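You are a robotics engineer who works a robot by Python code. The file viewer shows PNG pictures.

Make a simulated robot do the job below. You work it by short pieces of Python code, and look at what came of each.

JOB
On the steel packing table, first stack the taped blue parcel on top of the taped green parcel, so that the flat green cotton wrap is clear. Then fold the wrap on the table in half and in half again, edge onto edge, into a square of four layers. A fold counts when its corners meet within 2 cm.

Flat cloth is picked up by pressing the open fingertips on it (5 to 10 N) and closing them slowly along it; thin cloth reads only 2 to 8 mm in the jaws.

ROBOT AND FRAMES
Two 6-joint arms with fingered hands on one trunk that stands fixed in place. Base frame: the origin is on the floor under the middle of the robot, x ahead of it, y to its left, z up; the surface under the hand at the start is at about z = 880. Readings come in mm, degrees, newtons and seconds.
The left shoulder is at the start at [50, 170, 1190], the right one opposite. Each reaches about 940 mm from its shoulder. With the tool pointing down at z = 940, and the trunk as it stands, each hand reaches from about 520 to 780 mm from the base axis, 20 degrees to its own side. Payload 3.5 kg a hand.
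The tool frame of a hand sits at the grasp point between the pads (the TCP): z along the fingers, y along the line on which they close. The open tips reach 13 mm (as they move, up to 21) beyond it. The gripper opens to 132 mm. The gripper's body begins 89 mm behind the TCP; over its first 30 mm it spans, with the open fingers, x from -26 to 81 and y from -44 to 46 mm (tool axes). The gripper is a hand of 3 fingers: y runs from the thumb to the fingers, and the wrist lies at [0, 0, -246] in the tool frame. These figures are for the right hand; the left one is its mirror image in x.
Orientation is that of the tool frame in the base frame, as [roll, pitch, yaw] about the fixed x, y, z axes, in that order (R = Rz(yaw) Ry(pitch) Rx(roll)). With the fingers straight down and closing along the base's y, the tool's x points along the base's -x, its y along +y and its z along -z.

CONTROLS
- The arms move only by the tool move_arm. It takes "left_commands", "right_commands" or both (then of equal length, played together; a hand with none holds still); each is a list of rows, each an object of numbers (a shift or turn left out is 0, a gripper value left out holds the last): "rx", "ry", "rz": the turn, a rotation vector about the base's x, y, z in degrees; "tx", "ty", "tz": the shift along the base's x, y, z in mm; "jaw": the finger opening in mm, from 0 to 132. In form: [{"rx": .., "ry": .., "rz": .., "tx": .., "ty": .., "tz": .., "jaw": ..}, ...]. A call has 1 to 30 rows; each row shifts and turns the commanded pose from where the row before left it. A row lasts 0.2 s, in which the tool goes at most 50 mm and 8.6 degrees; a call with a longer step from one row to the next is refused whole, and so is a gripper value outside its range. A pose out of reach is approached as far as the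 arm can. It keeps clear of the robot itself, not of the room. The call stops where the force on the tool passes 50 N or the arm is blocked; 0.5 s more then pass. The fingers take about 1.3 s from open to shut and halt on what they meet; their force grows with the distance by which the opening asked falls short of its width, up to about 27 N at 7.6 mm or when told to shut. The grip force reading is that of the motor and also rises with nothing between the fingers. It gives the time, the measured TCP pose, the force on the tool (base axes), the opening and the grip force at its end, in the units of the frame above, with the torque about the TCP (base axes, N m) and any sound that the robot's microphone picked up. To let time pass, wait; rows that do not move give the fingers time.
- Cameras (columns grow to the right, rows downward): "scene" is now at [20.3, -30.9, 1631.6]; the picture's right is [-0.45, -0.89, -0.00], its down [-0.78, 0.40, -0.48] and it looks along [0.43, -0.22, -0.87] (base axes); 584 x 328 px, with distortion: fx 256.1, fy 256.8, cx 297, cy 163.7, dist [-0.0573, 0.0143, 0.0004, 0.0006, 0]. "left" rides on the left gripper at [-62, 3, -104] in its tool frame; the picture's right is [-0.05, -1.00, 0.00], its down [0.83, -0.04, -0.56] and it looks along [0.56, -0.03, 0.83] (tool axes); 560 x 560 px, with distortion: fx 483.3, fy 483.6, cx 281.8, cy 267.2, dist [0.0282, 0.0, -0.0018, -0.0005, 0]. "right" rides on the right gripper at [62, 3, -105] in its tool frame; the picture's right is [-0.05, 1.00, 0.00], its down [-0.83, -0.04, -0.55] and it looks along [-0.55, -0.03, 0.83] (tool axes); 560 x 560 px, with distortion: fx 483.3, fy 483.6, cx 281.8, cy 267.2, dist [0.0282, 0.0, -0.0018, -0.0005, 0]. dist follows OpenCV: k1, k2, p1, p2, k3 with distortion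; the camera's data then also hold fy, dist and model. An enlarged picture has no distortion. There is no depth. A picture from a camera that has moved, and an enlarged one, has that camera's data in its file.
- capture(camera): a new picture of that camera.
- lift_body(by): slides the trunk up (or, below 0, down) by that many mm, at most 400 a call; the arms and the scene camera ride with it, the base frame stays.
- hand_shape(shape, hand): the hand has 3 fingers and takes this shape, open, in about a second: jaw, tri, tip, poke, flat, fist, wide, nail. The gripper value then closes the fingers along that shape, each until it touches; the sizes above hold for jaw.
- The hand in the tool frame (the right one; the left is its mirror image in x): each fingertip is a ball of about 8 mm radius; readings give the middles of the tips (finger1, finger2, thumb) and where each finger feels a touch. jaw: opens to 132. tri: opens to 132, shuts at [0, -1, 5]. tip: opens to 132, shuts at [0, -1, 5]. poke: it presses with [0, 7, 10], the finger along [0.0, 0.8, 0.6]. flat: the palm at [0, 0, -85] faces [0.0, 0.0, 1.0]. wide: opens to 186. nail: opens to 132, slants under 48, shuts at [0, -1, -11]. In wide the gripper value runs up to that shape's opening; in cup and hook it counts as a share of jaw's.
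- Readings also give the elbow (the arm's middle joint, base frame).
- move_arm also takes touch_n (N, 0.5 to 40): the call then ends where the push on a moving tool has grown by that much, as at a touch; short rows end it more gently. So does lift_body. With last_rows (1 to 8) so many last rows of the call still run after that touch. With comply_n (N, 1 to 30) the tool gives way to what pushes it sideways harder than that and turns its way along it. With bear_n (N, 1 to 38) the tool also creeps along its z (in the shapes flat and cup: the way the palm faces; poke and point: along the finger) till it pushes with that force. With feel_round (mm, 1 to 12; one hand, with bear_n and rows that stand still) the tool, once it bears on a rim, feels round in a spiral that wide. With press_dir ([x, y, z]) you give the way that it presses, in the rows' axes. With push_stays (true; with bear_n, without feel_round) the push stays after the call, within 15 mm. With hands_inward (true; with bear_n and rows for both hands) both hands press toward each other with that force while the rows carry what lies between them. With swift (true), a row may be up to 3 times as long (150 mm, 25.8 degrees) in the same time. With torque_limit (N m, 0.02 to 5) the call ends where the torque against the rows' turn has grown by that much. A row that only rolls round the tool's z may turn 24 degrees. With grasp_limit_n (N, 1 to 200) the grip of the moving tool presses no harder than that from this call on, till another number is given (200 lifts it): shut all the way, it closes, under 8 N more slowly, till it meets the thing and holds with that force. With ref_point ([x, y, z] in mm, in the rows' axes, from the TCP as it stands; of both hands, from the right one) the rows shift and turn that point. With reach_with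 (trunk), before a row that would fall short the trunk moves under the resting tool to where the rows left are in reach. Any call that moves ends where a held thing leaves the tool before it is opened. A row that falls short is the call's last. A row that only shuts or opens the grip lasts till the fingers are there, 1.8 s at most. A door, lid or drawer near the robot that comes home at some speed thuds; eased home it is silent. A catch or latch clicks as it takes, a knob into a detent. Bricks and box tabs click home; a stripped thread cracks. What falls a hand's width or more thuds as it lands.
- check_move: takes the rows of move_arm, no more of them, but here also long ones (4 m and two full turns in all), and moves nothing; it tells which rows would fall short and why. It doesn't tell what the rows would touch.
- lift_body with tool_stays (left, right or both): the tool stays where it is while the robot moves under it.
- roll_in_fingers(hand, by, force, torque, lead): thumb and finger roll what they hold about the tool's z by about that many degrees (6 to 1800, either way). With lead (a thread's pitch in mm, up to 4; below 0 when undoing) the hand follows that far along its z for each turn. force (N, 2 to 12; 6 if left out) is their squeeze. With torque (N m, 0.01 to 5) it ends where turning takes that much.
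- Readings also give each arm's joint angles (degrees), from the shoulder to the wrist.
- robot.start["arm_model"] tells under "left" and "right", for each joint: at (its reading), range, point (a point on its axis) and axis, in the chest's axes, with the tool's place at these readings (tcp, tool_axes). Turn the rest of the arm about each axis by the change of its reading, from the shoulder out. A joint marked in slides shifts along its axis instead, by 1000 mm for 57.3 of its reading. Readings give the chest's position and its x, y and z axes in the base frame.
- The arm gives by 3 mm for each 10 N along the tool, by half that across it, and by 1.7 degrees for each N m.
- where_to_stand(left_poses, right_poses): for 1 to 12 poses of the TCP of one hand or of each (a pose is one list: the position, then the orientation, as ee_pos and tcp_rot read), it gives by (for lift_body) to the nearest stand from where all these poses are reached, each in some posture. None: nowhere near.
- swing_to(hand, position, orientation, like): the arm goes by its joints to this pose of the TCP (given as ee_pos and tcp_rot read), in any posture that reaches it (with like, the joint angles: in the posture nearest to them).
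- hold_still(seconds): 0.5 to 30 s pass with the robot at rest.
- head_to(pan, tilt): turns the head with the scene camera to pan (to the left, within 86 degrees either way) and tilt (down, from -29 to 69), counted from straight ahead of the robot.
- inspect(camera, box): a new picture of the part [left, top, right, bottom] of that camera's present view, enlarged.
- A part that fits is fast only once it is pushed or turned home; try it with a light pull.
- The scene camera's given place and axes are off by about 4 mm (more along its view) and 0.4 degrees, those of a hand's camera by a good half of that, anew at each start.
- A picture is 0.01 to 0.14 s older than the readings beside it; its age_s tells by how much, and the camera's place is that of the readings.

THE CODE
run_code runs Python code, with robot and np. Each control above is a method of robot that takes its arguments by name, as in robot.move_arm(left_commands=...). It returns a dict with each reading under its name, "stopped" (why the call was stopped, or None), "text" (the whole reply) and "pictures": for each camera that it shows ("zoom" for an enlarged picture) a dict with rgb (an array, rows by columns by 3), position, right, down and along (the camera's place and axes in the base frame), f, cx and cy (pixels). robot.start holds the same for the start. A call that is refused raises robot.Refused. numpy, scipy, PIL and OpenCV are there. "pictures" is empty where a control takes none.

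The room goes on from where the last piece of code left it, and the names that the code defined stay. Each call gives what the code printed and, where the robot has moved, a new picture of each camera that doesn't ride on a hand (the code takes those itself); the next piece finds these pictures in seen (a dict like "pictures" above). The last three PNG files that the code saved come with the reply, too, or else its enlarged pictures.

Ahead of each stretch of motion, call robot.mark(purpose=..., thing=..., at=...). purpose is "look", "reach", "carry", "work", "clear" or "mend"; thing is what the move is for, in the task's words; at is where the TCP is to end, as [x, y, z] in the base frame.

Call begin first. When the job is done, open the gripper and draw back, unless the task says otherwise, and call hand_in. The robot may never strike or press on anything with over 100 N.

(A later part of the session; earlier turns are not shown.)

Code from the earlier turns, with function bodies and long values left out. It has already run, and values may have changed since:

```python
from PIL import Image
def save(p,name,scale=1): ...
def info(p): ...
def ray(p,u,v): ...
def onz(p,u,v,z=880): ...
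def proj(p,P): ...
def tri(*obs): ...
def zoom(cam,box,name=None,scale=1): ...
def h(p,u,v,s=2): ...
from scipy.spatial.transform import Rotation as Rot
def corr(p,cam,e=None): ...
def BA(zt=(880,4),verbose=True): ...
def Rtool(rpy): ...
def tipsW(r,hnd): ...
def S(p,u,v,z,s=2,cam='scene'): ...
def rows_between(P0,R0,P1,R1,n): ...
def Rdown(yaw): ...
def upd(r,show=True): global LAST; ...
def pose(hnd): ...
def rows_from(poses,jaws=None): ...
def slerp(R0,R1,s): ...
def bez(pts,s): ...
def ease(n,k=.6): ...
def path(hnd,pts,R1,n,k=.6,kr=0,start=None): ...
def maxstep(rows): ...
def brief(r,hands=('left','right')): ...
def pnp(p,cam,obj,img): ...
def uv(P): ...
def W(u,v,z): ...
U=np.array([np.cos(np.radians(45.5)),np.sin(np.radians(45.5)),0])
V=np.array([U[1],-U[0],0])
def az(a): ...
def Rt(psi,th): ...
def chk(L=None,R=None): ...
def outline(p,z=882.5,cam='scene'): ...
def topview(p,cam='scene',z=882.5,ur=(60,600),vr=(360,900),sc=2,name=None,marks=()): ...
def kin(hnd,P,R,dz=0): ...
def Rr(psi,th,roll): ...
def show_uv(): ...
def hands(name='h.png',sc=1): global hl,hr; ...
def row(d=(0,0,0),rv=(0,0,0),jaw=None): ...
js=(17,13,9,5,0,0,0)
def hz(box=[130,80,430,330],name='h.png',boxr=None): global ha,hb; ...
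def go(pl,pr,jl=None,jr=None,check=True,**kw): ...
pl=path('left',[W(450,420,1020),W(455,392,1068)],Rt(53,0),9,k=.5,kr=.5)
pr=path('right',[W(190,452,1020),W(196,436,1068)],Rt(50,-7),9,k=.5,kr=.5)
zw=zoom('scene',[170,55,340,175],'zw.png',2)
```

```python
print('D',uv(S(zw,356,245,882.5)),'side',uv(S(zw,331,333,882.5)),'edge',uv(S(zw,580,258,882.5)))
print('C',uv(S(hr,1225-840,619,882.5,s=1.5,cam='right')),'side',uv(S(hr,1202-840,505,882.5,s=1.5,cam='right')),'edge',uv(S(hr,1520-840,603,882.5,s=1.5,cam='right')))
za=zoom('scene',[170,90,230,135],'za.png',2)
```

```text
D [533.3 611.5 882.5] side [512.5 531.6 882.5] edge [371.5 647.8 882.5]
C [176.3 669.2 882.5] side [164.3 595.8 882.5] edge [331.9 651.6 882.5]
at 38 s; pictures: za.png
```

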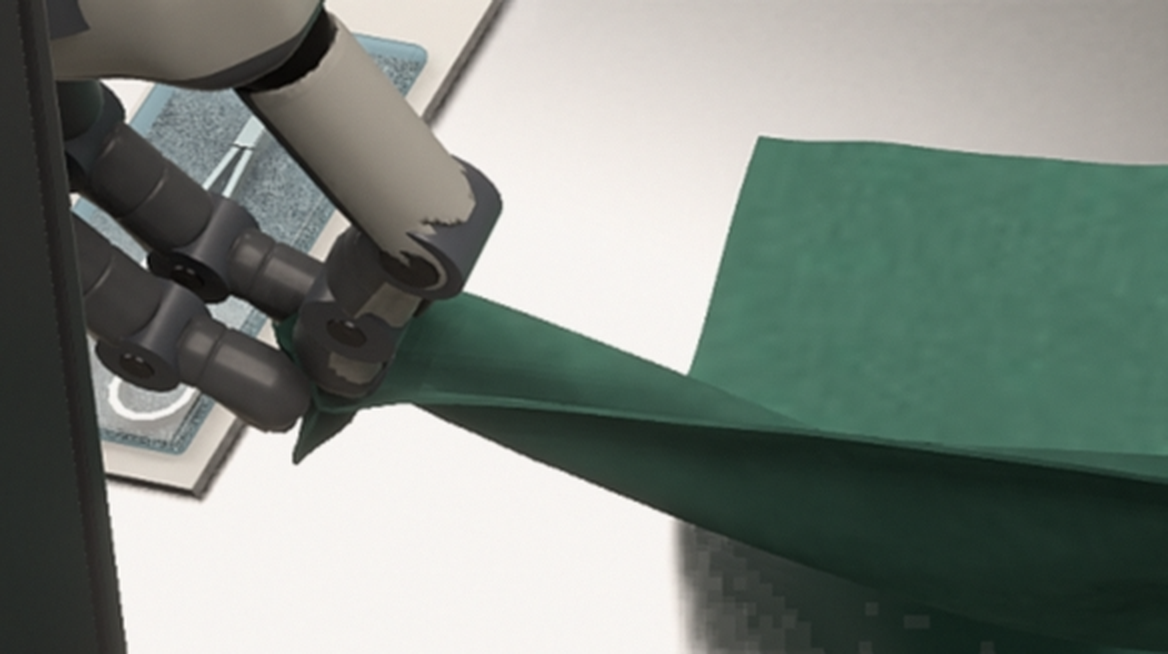

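```python
from scipy.interpolate import CubicSpline
Duv=np.array([533.3,611.5]);Cuv=np.array([176.3,669.2])
a2=(Duv-Cuv)/np.linalg.norm(Duv-Cuv); b2=np.array([-a2[1],a2[0]])
A3=a2[0]*U+a2[1]*V; B3=b2[0]*U+b2[1]*V; PSI=np.degrees(np.arctan2(A3[1],A3[0])); print(PSI)
def CL_(aa,bb,H): return W(*(Duv+aa*a2+bb*b2),882+H)
def CR_(aa,bb,H): return W(*(Cuv+aa*a2+bb*b2),882+H)
def Ry_(yaw,th): return Rot.from_rotvec(-A3*np.radians(th)).as_matrix()@Rdown(PSI+yaw)
def spl(hnd,pts,Rs,n,k=.6,start=None):
    P0,R0=pose(hnd) if start is None else start
    P=np.array([P0]+list(pts)); t=np.linspace(0,1,len(P))
    cs=CubicSpline(t,P,bc_type='natural')
    rv=CubicSpline(t,[np.zeros(3)]+[Rot.from_matrix(R@R0.T).as_rotvec() for R in Rs],bc_type='natural')
    return [(cs(s),Rot.from_rotvec(rv(s)).as_matrix()@R0) for s in ease(n,k)]
pl=spl('left',[CL_(-42,-185,160),CL_(-44,-130,128),CL_(-45,-75,85)],[Ry_(-10,0),Ry_(-28,2),Ry_(-45,9)],15)
pr=spl('right',[CR_(51,-185,160),CR_(48,-130,128),CR_(46,-75,85)],[Ry_(10,-8),Ry_(28,-12),Ry_(45,-17)],15)
print([kin('left',*p) for p in pl],[kin('right',*p) for p in pr])
robot.mark(purpose='work',thing='first fold of the green cotton wrap',at=list(CL_(-45,-15,22)))
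r=go(pl,pr)
if r: hands(sc=1.5); zw=zoom('scene',[180,70,330,165],'zw.png',2)
```

```text
54.68101591778337
[(578, 103), (581, 102), (585, 102), (591, 101), (597, 101), (605, 100), (615, 99), (625, 98), (636, 96), (645, 95), (652, 93), (658, 91), (662, 88), (665, 86), (667, 84), (669, 83)] [(439, 112), (441, 111), (445, 111), (450, 110), (456, 110), (464, 109), (474, 108), (487, 108), (502, 108), (518, 108), (534, 107), (548, 107), (562, 107), (574, 107), (583, 107), (590, 107)]
[(np.float64(17.042961967253287), np.float64(5.063128411440483)), (np.float64(17.159435145979895), np.float64(4.889310039406237))]
t 41.2 stopped None
  left {'ee_pos': [720.4, -43.5, 966.7], 'tcp_rot': [173.7, 6.4, 99.6], 'wrist_force': [0.4, -0.1, 0.6], 'moment': [0.01, -0.02, 0.02], 'opening': 5.9, 'finger_force': 27.1, 'fingertips': [[-12.1, 5.2, 2.6], [12.0, 4.4, 2.4], [0.3, -6.5, 0.4]]}
  right {'ee_pos': [566.5, -261.3, 964.1], 'tcp_rot': [167.6, -11.8, -169.1], 'wrist_force': [0.3, 0.7, -0.6], 'moment': [0.03, -0.01, -0.01], 'opening': 0.1, 'finger_force': 27.3, 'fingertips': [[11.5, -7.0, -0.2], [-11.5, 6.6, 4.1], [0.0, 0.1, -0.1]]}
   left_joint angles: [-16.5, 91.9, 0.0, 14.1, 3.1, -83.3, 26.2] | right_joint angles: [13.0, 91.2, 0.0, 9.6, 6.8, -106.7, -111.6] | left joints allow a turn about the tool's z of: [190.0, -140.0] | right joints allow a turn about the tool's z of: [280.0, -60.0]
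left [473.9 544.3 966.7] tips [array([471.1, 557.4, 966. ]), array([484.5, 537.5, 963.5]), array([468.8, 540.4, 965.6])]
right [210.7 587.2 964.1] tips [array([197.3, 586.3, 965.2]), array([223.7, 587.3, 959.2]), array([210.8, 587.2, 964.2])]
at 41 s; pictures: scene, h.png, zw.png
```

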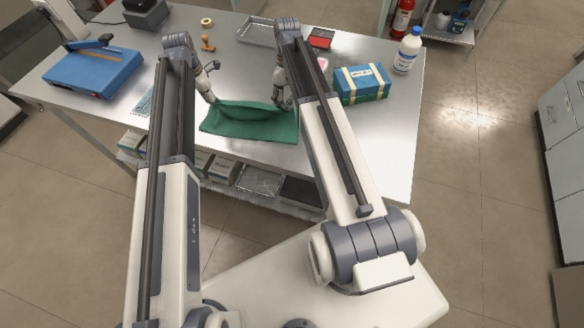

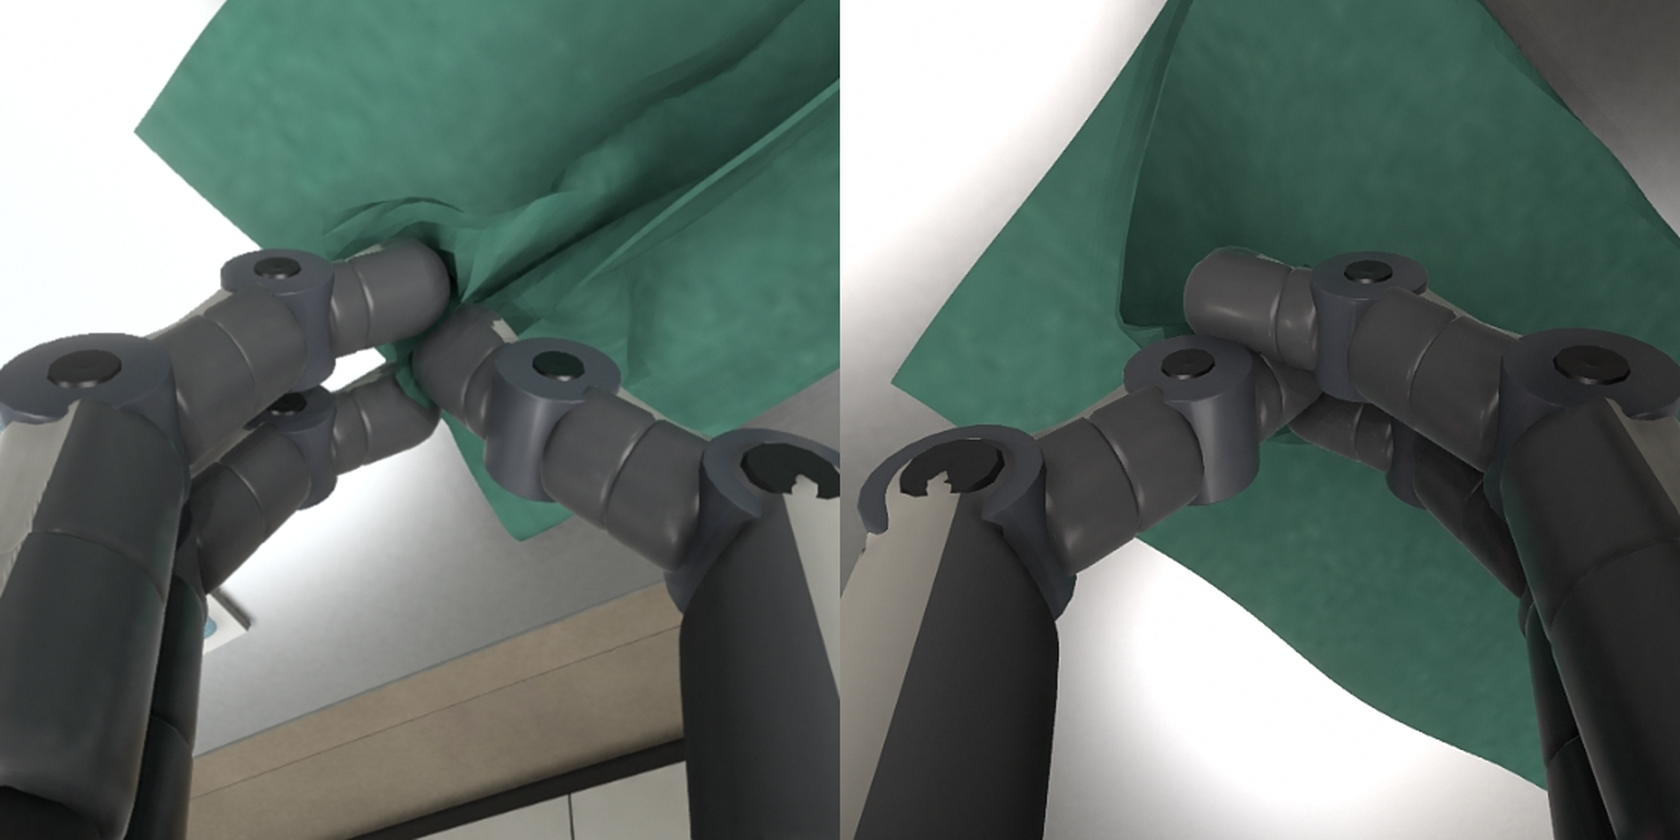

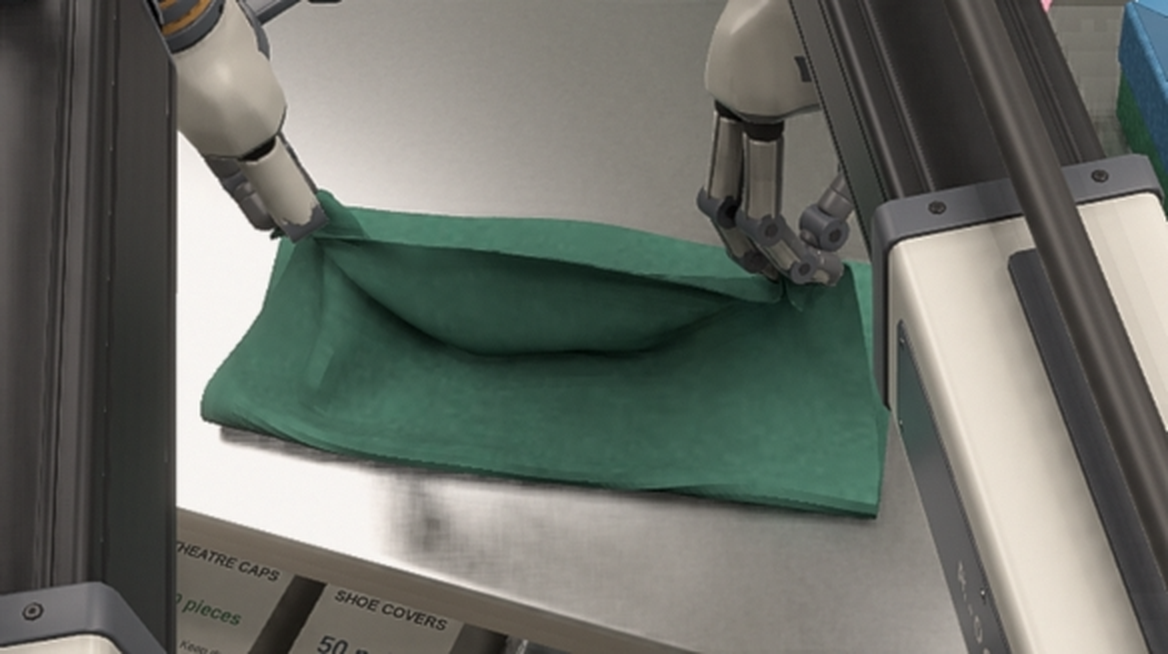

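```python
def ab(P):
    q=uv(P)[:2]-Duv; return np.array([q@a2,q@b2,P[2]-882])
print('D',ab(S(hl,135,131,882.5,s=1.5,cam='left')),'C',ab(S(hr,891-840,382,882.5,s=1.5,cam='right')))
print('foldL',ab(S(zw,205,418,886)),ab(S(hl,520,541,888,s=1.5,cam='left')),'foldR',ab(S(zw,877,516,885)),'mid',ab(S(zw,560,483,885)))
print('hands',ab(pose('left')[0]),ab(pose('right')[0]))
za=zoom('scene',[192,92,246,137],'za.png',2); zb_=zoom('scene',[255,95,309,147],'zb.png',2)
```

```text
D [ 0.1 -0.4  0.5] C [-359.9    2.1    0.5]
foldL [  -2.2 -156.3    4. ] [  -0.1 -163.4    6. ] foldR [-365.  -167.9    3. ] mid [-198.9 -170.4    3. ]
hands [-47.9 -75.8  84.7] [-314.6  -75.5   82.1]
at 41 s; pictures: za.png, zb.png
```

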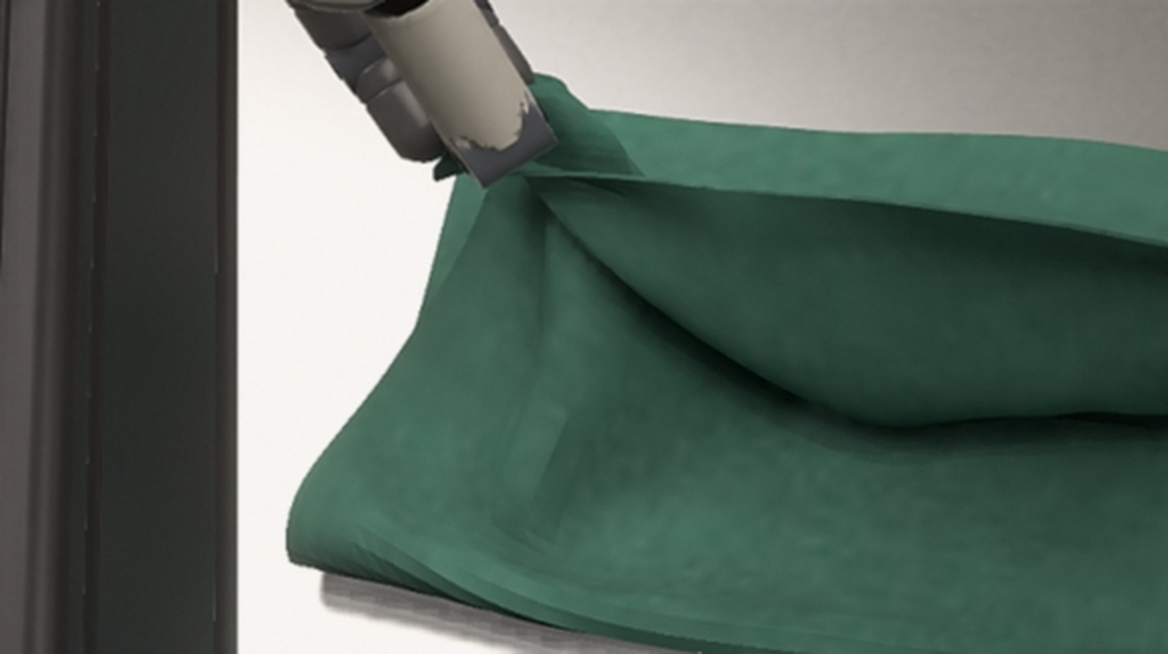

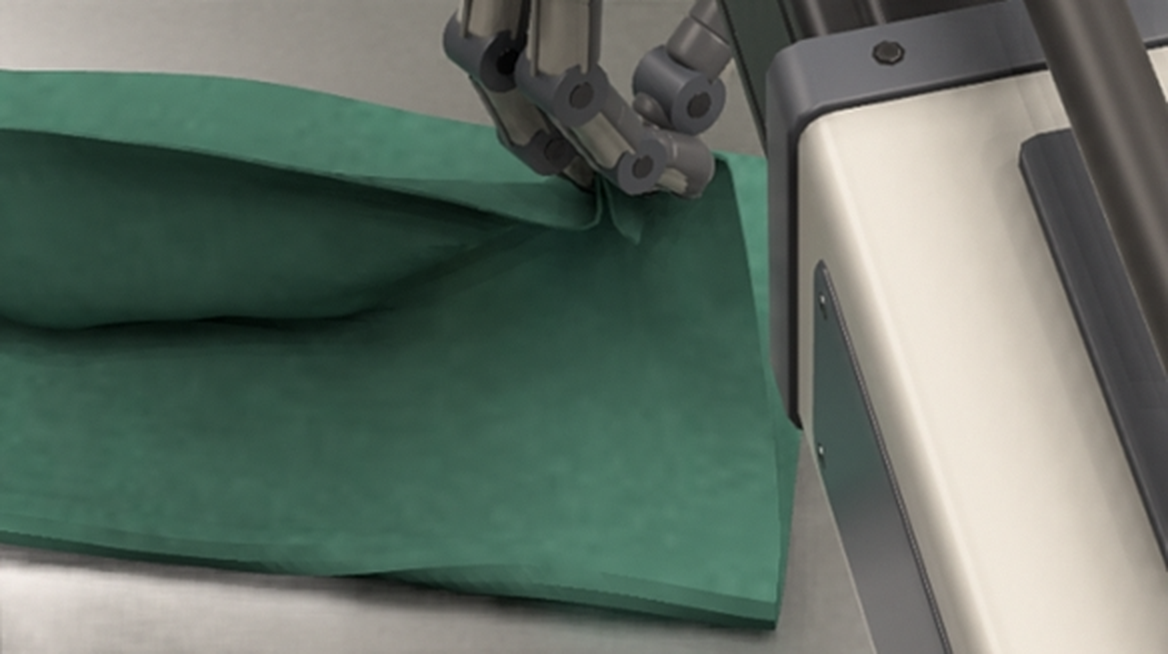

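```python
bh=[(-120,130),(-165,163),(-196,152),(-175,130),(-140,100),(-100,64),(-62,38)]
yaw=[35,25,20,22,30,38,45]; thl=[3,0,0,0,2,7,12]; thr=[-14,-11,-10,-11,-15,-21,-27]
pl=spl('left',[CL_(-46,b,H) for b,H in bh],[Ry_(-y,t) for y,t in zip(yaw,thl)],24,k=.3)
pr=spl('right',[CR_(47,b,H) for b,H in bh],[Ry_(y,t) for y,t in zip(yaw,thr)],24,k=.3)
print([kin('left',*p) for p in pl][::3],[kin('right',*p) for p in pr][::3])
robot.mark(purpose='work',thing='first fold of the green cotton wrap',at=list(CL_(-45,-20,22)))
r=go(pl,pr)
if r: hands(sc=1.5); zw=zoom('scene',[180,70,330,165],'zw.png',2)
```

```text
[(667, 83), (658, 90), (642, 97), (609, 100), (602, 98), (626, 94), (644, 88), (657, 81), (669, 76)] [(590, 107), (555, 108), (516, 110), (475, 111), (467, 108), (501, 107), (549, 107), (600, 109), (642, 111)]
[(np.float64(17.82617057466083), np.float64(3.267436709482452)), (np.float64(18.00183653650041), np.float64(3.25264967309076))]
t 46.8 stopped None
  left {'ee_pos': [734.6, -48.5, 918.4], 'tcp_rot': [171.4, 8.7, 98.9], 'wrist_force': [-0.7, 0.3, 1.1], 'moment': [0.02, -0.03, 0.02], 'opening': 5.8, 'finger_force': 27.5, 'fingertips': [[-12.1, 5.2, 2.6], [12.0, 4.4, 2.4], [0.3, -6.5, 0.4]]}
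  right {'ee_pos': [577.0, -268.8, 921.0], 'tcp_rot': [160.1, -18.6, -166.8], 'wrist_force': [0.5, 1.2, 0.5], 'moment': [0.01, -0.01, -0.07], 'opening': 0.1, 'finger_force': 27.2, 'fingertips': [[11.6, -8.8, -1.8], [-12.1, 8.2, 4.0], [-0.3, 1.3, 0.3]]}
   left_joint angles: [-16.3, 87.6, 0.0, 14.2, 4.2, -76.1, 25.2] | right_joint angles: [14.7, 85.7, 0.0, 12.6, 9.8, -111.0, -113.2] | left joints allow a turn about the tool's z of: [190.0, -140.0] | right joints allow a turn about the tool's z of: [280.0, -60.0]
left [480.3 557.9 918.4] tips [array([477.4, 571.1, 918.5]), array([491. , 551.4, 914.9]), array([475.2, 554.1, 917. ])]
right [212.7 599.9 921. ] tips [array([198.3, 601.4, 923.5]), array([227. , 598.2, 916.2]), array([213.7, 599. , 921.1])]
at 47 s; pictures: scene, h.png, zw.png
```

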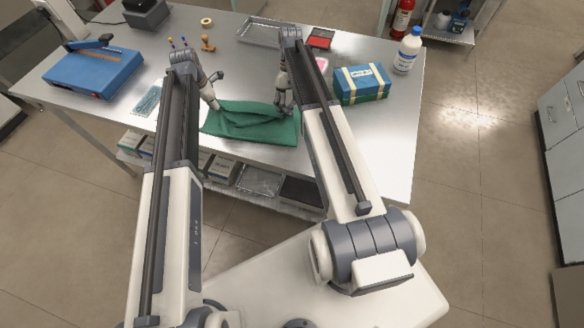

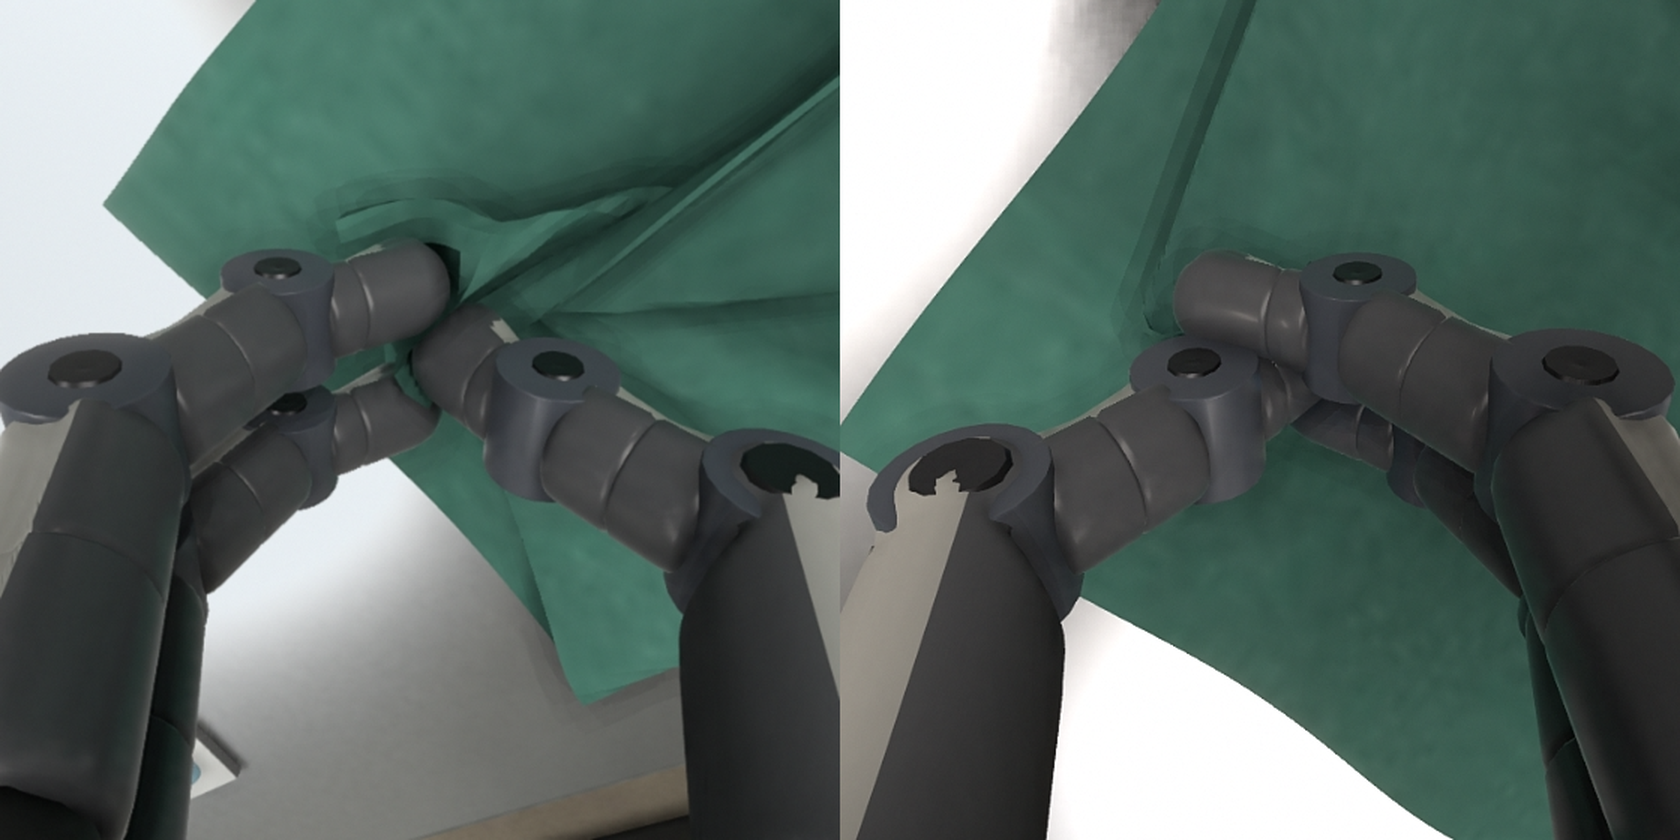

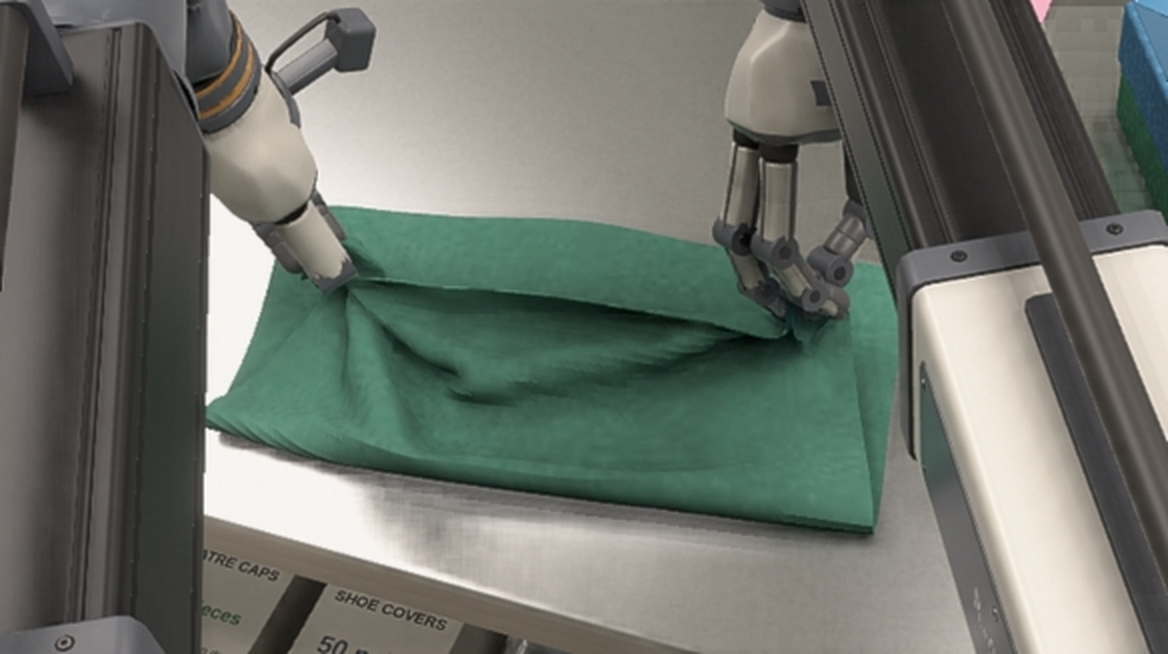

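```python
print('D',ab(S(hl,104,205,882.5,s=1.5,cam='left')))
print('foldL',ab(S(zw,207,424,886)),ab(S(hl,582,704,888,s=1.5,cam='left')),'foldR',ab(S(zw,873,531,885)),'mid',ab(S(zw,560,500,885)))
print('hands',ab(pose('left')[0]),ab(pose('right')[0]))
_=topview(zw,ur=(100,580),vr=(400,720),sc=2.4,z=886,name='top.png')
za=zoom('scene',[192,92,246,137],'za.png',2); zb_=zoom('scene',[255,95,309,147],'zb.png',2)
```

```text
D [0.  1.5 0.5]
foldL [  -4.7 -159.9    4. ] [  -1.9 -164.3    6. ] foldR [-364.3 -177.2    3. ] mid [-201.4 -180.7    3. ]
hands [-43.8 -61.3  36.4] [-314.6  -62.6   39. ]
at 47 s; pictures: top.png, za.png, zb.png
```

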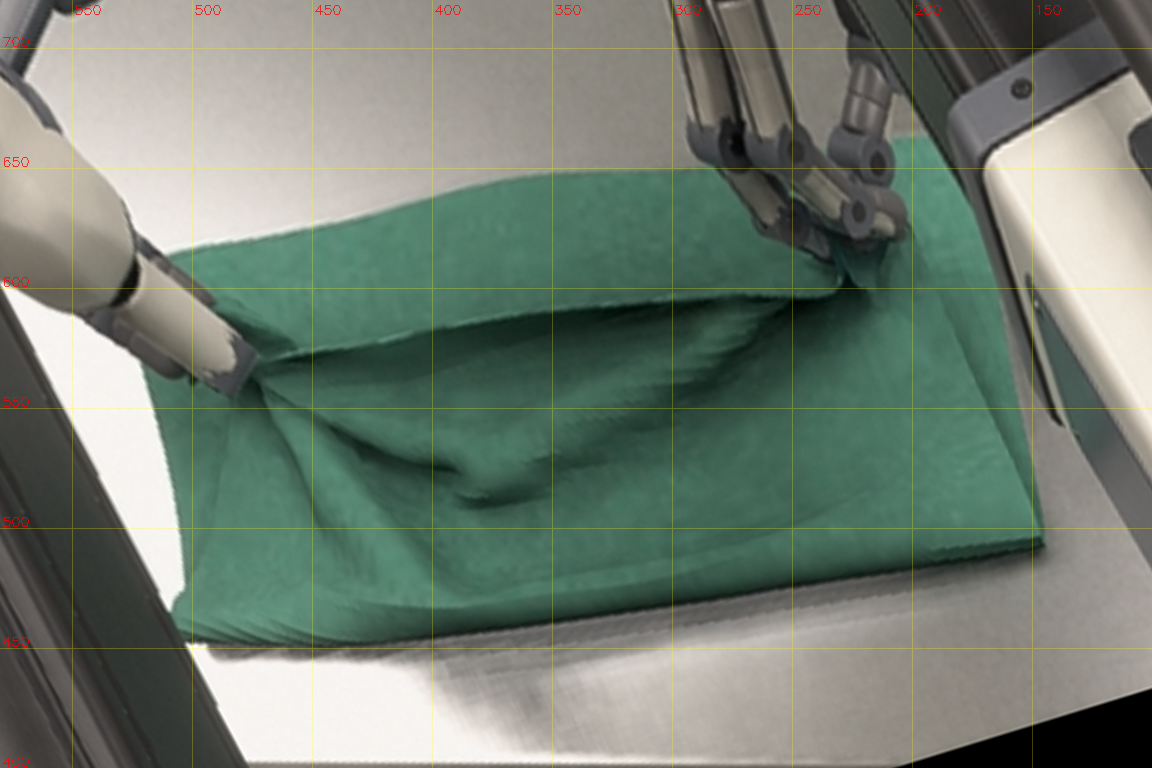

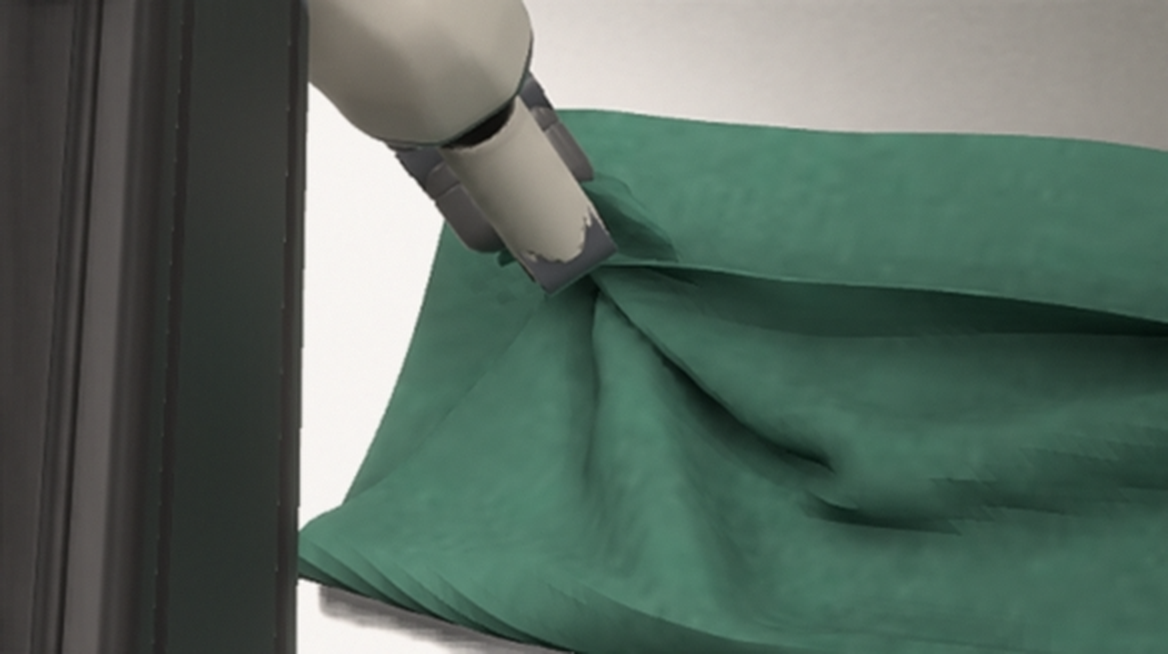

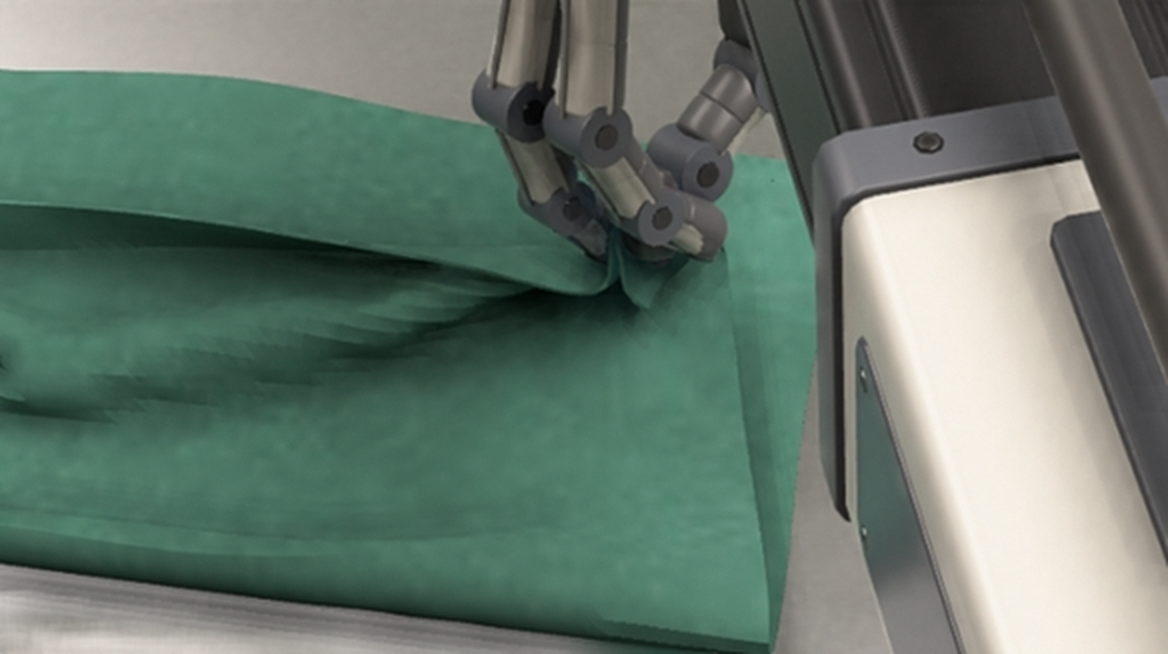

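```python
hz(box=[150,0,400,250],boxr=[120,0,370,250],name='h.png')
hz(box=[230,250,470,490],boxr=[180,170,400,390],name='h2.png')
import shutil,importlib.util
print(shutil.which('gcc'),shutil.which('cc'),importlib.util.find_spec('numba'))
```

```text
None None None
at 47 s; pictures: h.png, h2.png
```

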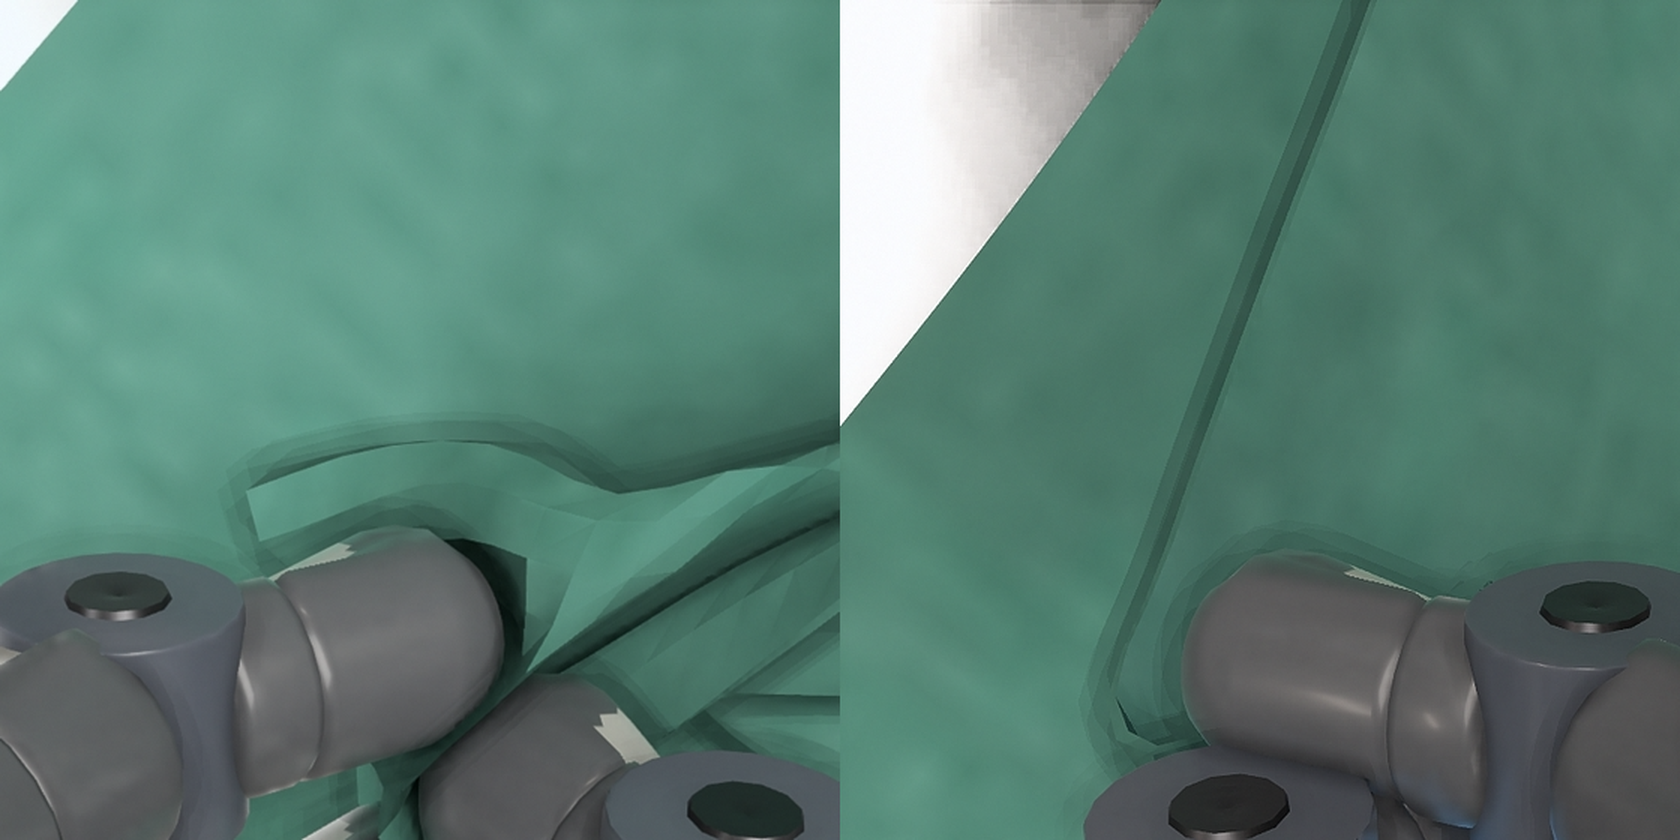

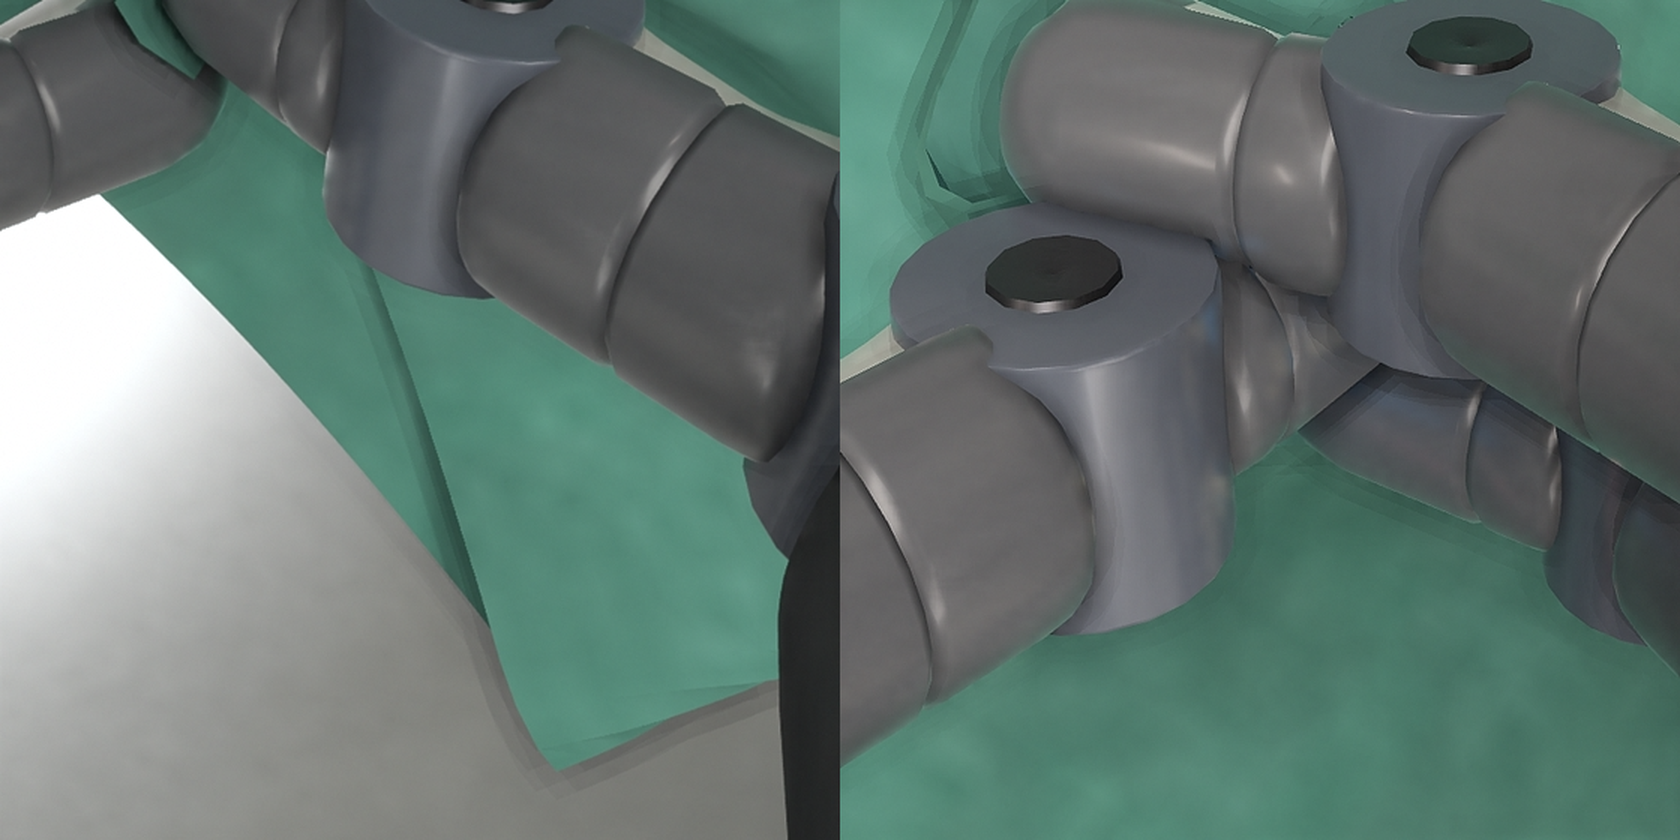

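```python
pl=path('left',[CL_(-53,-52,45)],Ry_(-3,13),7,k=.6,kr=.6)
pr=path('right',[CR_(40,-42,45)],Ry_(5,-27),7,k=.6,kr=.6)
print([kin('left',*p) for p in pl][::3],[kin('right',*p) for p in pr][::3])
robot.mark(purpose='work',thing='first fold of the green cotton wrap',at=list(CL_(-53,-52,45)))
r=go(pl,pr)
if r:
    hands(sc=1.5); zw=zoom('scene',[180,70,330,165],'zw.png',2)
    _=topview(zw,ur=(100,580),vr=(400,720),sc=2.4,z=886,name='top.png')
```

```text
[(670, 76), (671, 76), (672, 76)] [(641, 111), (648, 111), (656, 112)]
[(np.float64(2.8983190495209095), np.float64(7.784355005384755)), (np.float64(4.163184712401521), np.float64(7.437688640454663))]
t 48.9 stopped None
  left {'ee_pos': [737.0, -60.0, 927.1], 'tcp_rot': [179.1, 13.0, 141.7], 'wrist_force': [0.0, 0.1, -0.1], 'moment': [-0.01, 0.02, 0.0], 'opening': 5.7, 'finger_force': 26.8, 'fingertips': [[-12.1, 5.2, 2.6], [12.0, 4.4, 2.4], [0.3, -6.5, 0.4]]}
  right {'ee_pos': [590.7, -286.4, 929.4], 'tcp_rot': [177.3, -26.8, 150.3], 'wrist_force': [-0.2, -0.1, 0.3], 'moment': [-0.01, 0.02, 0.04], 'opening': 0.1, 'finger_force': 27.4, 'fingertips': [[11.6, -8.8, -1.8], [-12.2, 8.1, 4.1], [-0.3, 1.3, 0.3]]}
   left_joint angles: [-17.3, 88.3, 0.0, 14.3, 3.9, -75.9, 68.6] | right_joint angles: [16.0, 86.5, 0.0, 13.6, 9.2, -111.7, -74.3] | left joints allow a turn about the tool's z of: [240.0, -100.0] | right joints allow a turn about the tool's z of: [240.0, -90.0]
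left [473.8 567.7 927.1] tips [array([480.3, 579.4, 927.4]), array([477. , 556.1, 922.1]), array([467.3, 568.2, 926.5])]
right [209.8 622.1 929.4] tips [array([198.7, 614.9, 935.9]), array([220.1, 628.9, 920.6]), array([211.1, 621.9, 929.1])]
at 49 s; pictures: scene, h.png, zw.png, top.png
```

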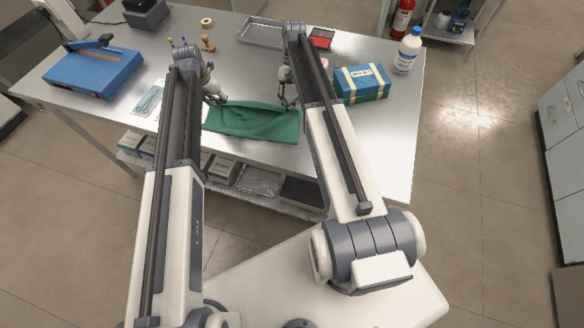

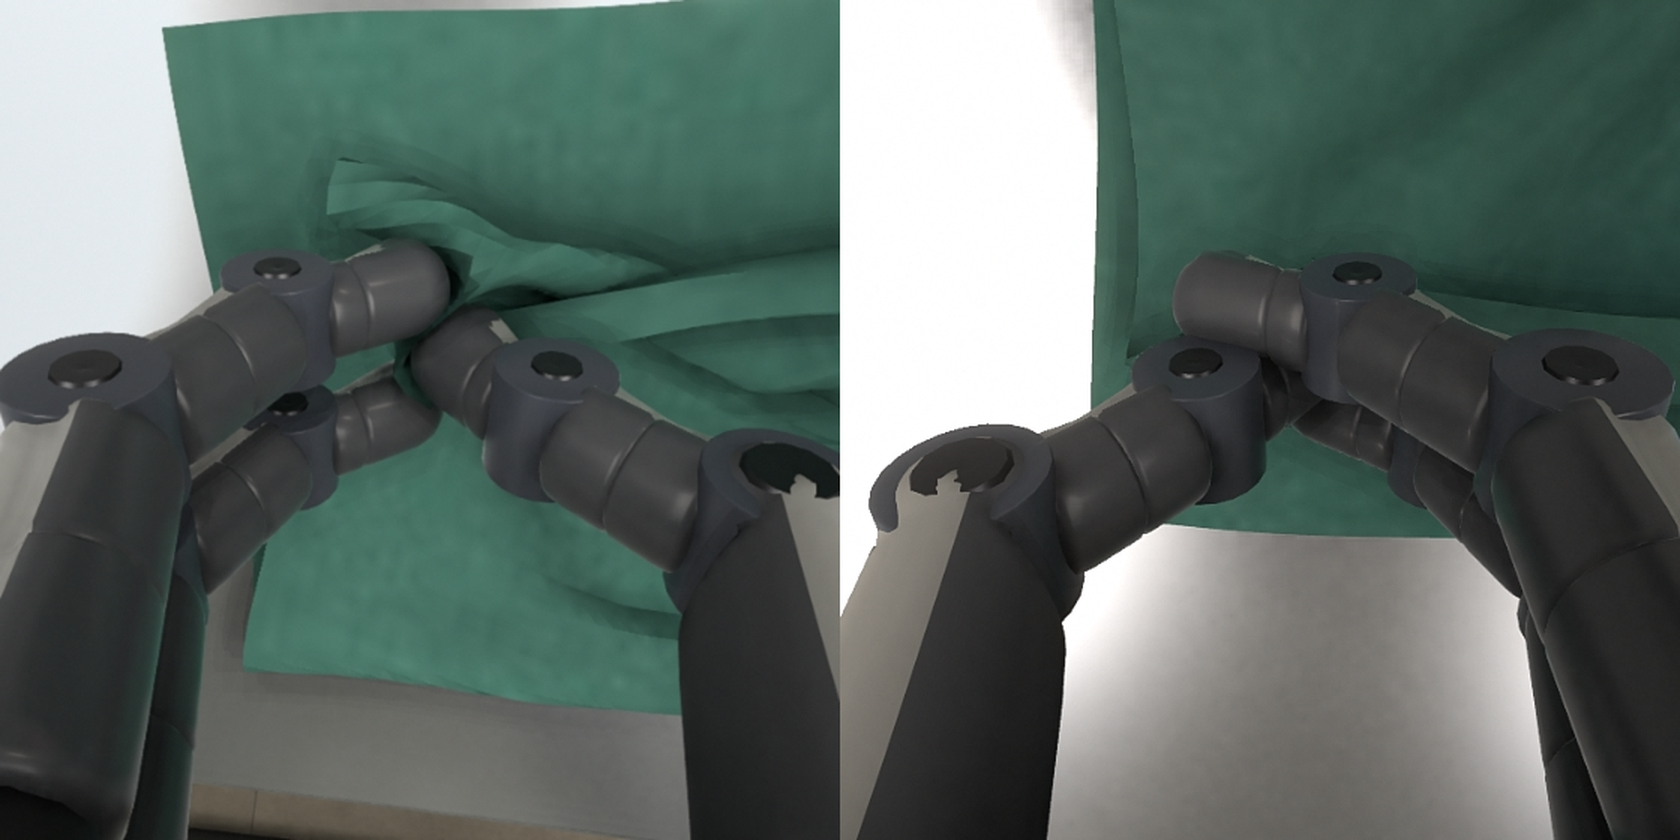

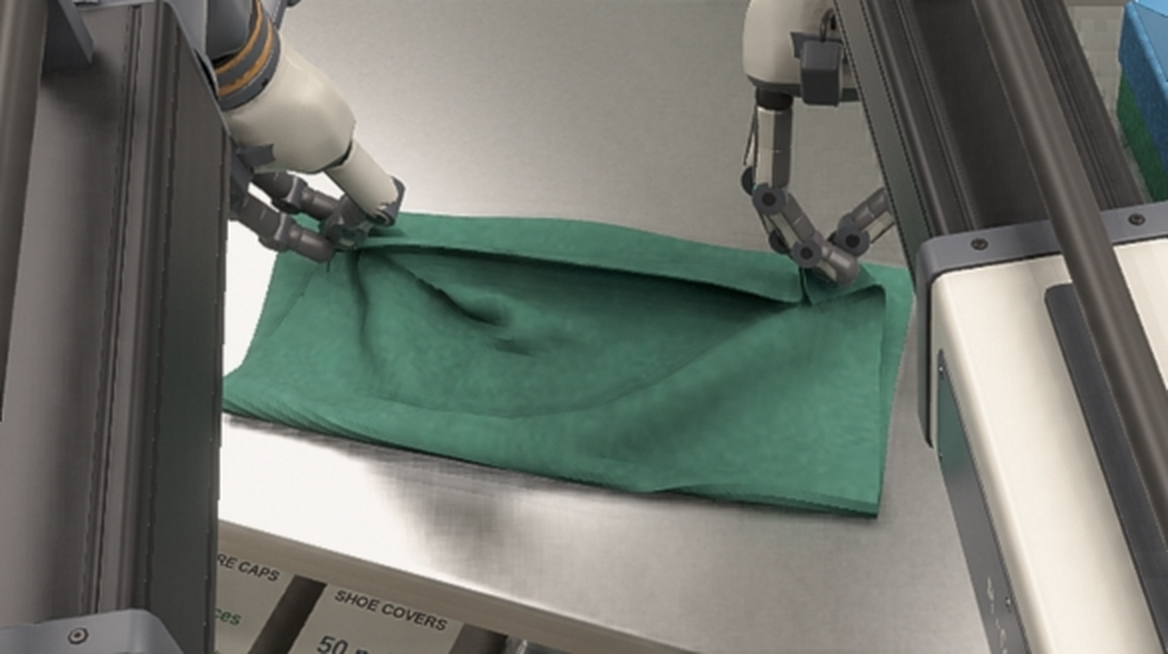

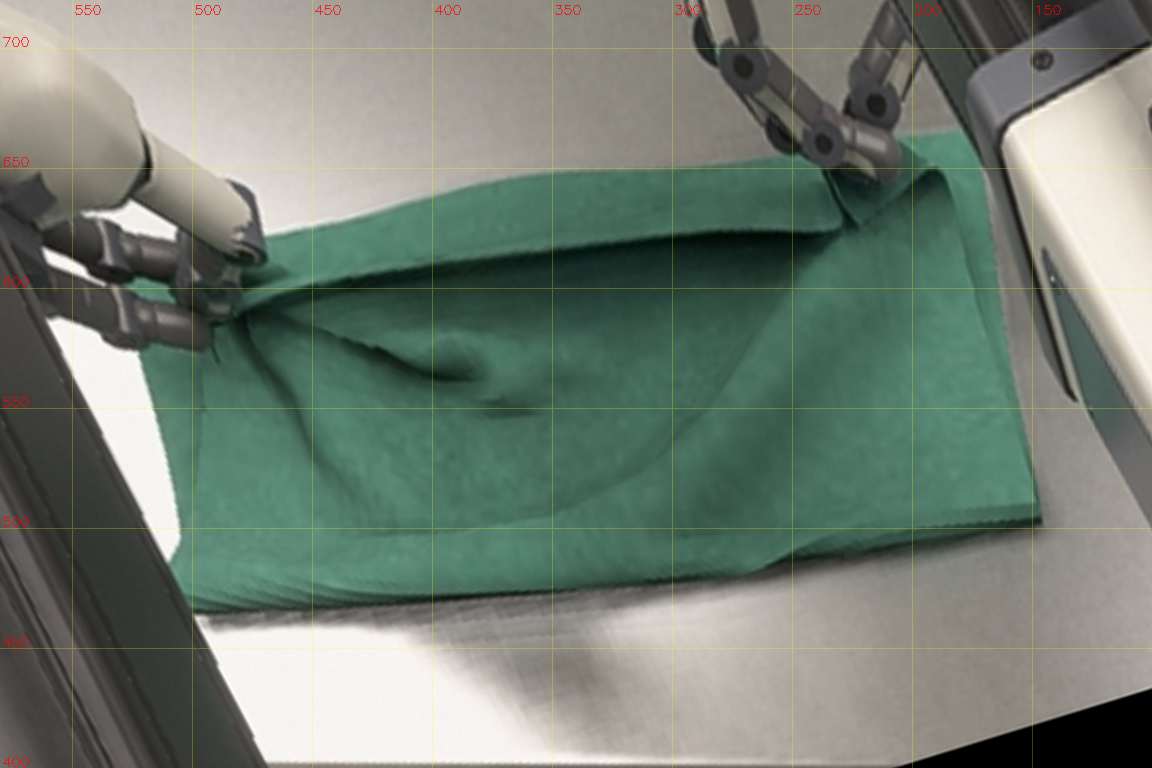

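```python
print('D',ab(S(hl,163,28,882.5,s=1.5,cam='left')))
for z in (885,895,905): print(z,'creaseL',ab(S(hl,243,668,z,s=1.5,cam='left')),ab(S(hl,660,712,z,s=1.5,cam='left')),'scene',ab(S(zw,224,412,z)),ab(S(zw,224,376,z)),ab(S(zw,400,449,z)))
for z in (895,905,915): print(z,'cuspL',ab(S(hl,338,158,z,s=1.5,cam='left')),ab(S(hl,328,212,z,s=1.5,cam='left')))
def T(*obs): 
    X,e=tri(*[(corr(p,c),(u+.5)/s-.5,(v+.5)/s-.5) for c,p,u,v,s in obs]); return ab(X),e
print('cuspR',T(('scene',zw,882,285,2),('right',hr,1130-840,357,1.5)))
print('C',ab(S(zw,912,270,882.5)),'creaseR',ab(S(zw,878,515,884)))
print('hands',ab(pose('left')[0]),ab(pose('right')[0]))
za=zoom('scene',[196,90,250,140],'za.png',2); zb_=zoom('scene',[255,95,309,147],'zb.png',2)
hz(box=[100,250,400,550],boxr=[130,120,400,390])
```

```text
D [-0.5  1.2  0.5]
885 creaseL [  -3.4 -153.7    3. ] [-117.8 -167.9    3. ] scene [ -10.5 -150.3    3. ] [  -2.7 -127.1    3. ] [-110.4 -160.8    3. ]
895 creaseL [  -6.5 -145.    13. ] [-113.7 -158.4   13. ] scene [ -16.3 -157.1   13. ] [  -8.6 -134.2   13. ] [-114.9 -167.4   13. ]
905 creaseL [  -9.6 -136.4   23. ] [-109.6 -148.8   23. ] scene [ -22.1 -163.8   23. ] [ -14.4 -141.2   23. ] [-119.3 -174.    23. ]
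895 cuspL [-35.4 -22.1  13. ] [-33.  -32.2  13. ]
905 cuspL [-36.5 -21.7  23. ] [-34.3 -31.1  23. ]
915 cuspL [-37.7 -21.2  33. ] [-35.6 -30.   33. ]
cuspR (array([-348.9,  -39. ,   30. ]), [0.5, 0.5])
C [-360.6   -0.4    0.5] creaseR [-365.4 -166.5    2. ]
hands [-51.8 -52.7  45.1] [-321.1  -41.2   47.4]
at 49 s; pictures: za.png, zb.png, h.png
```

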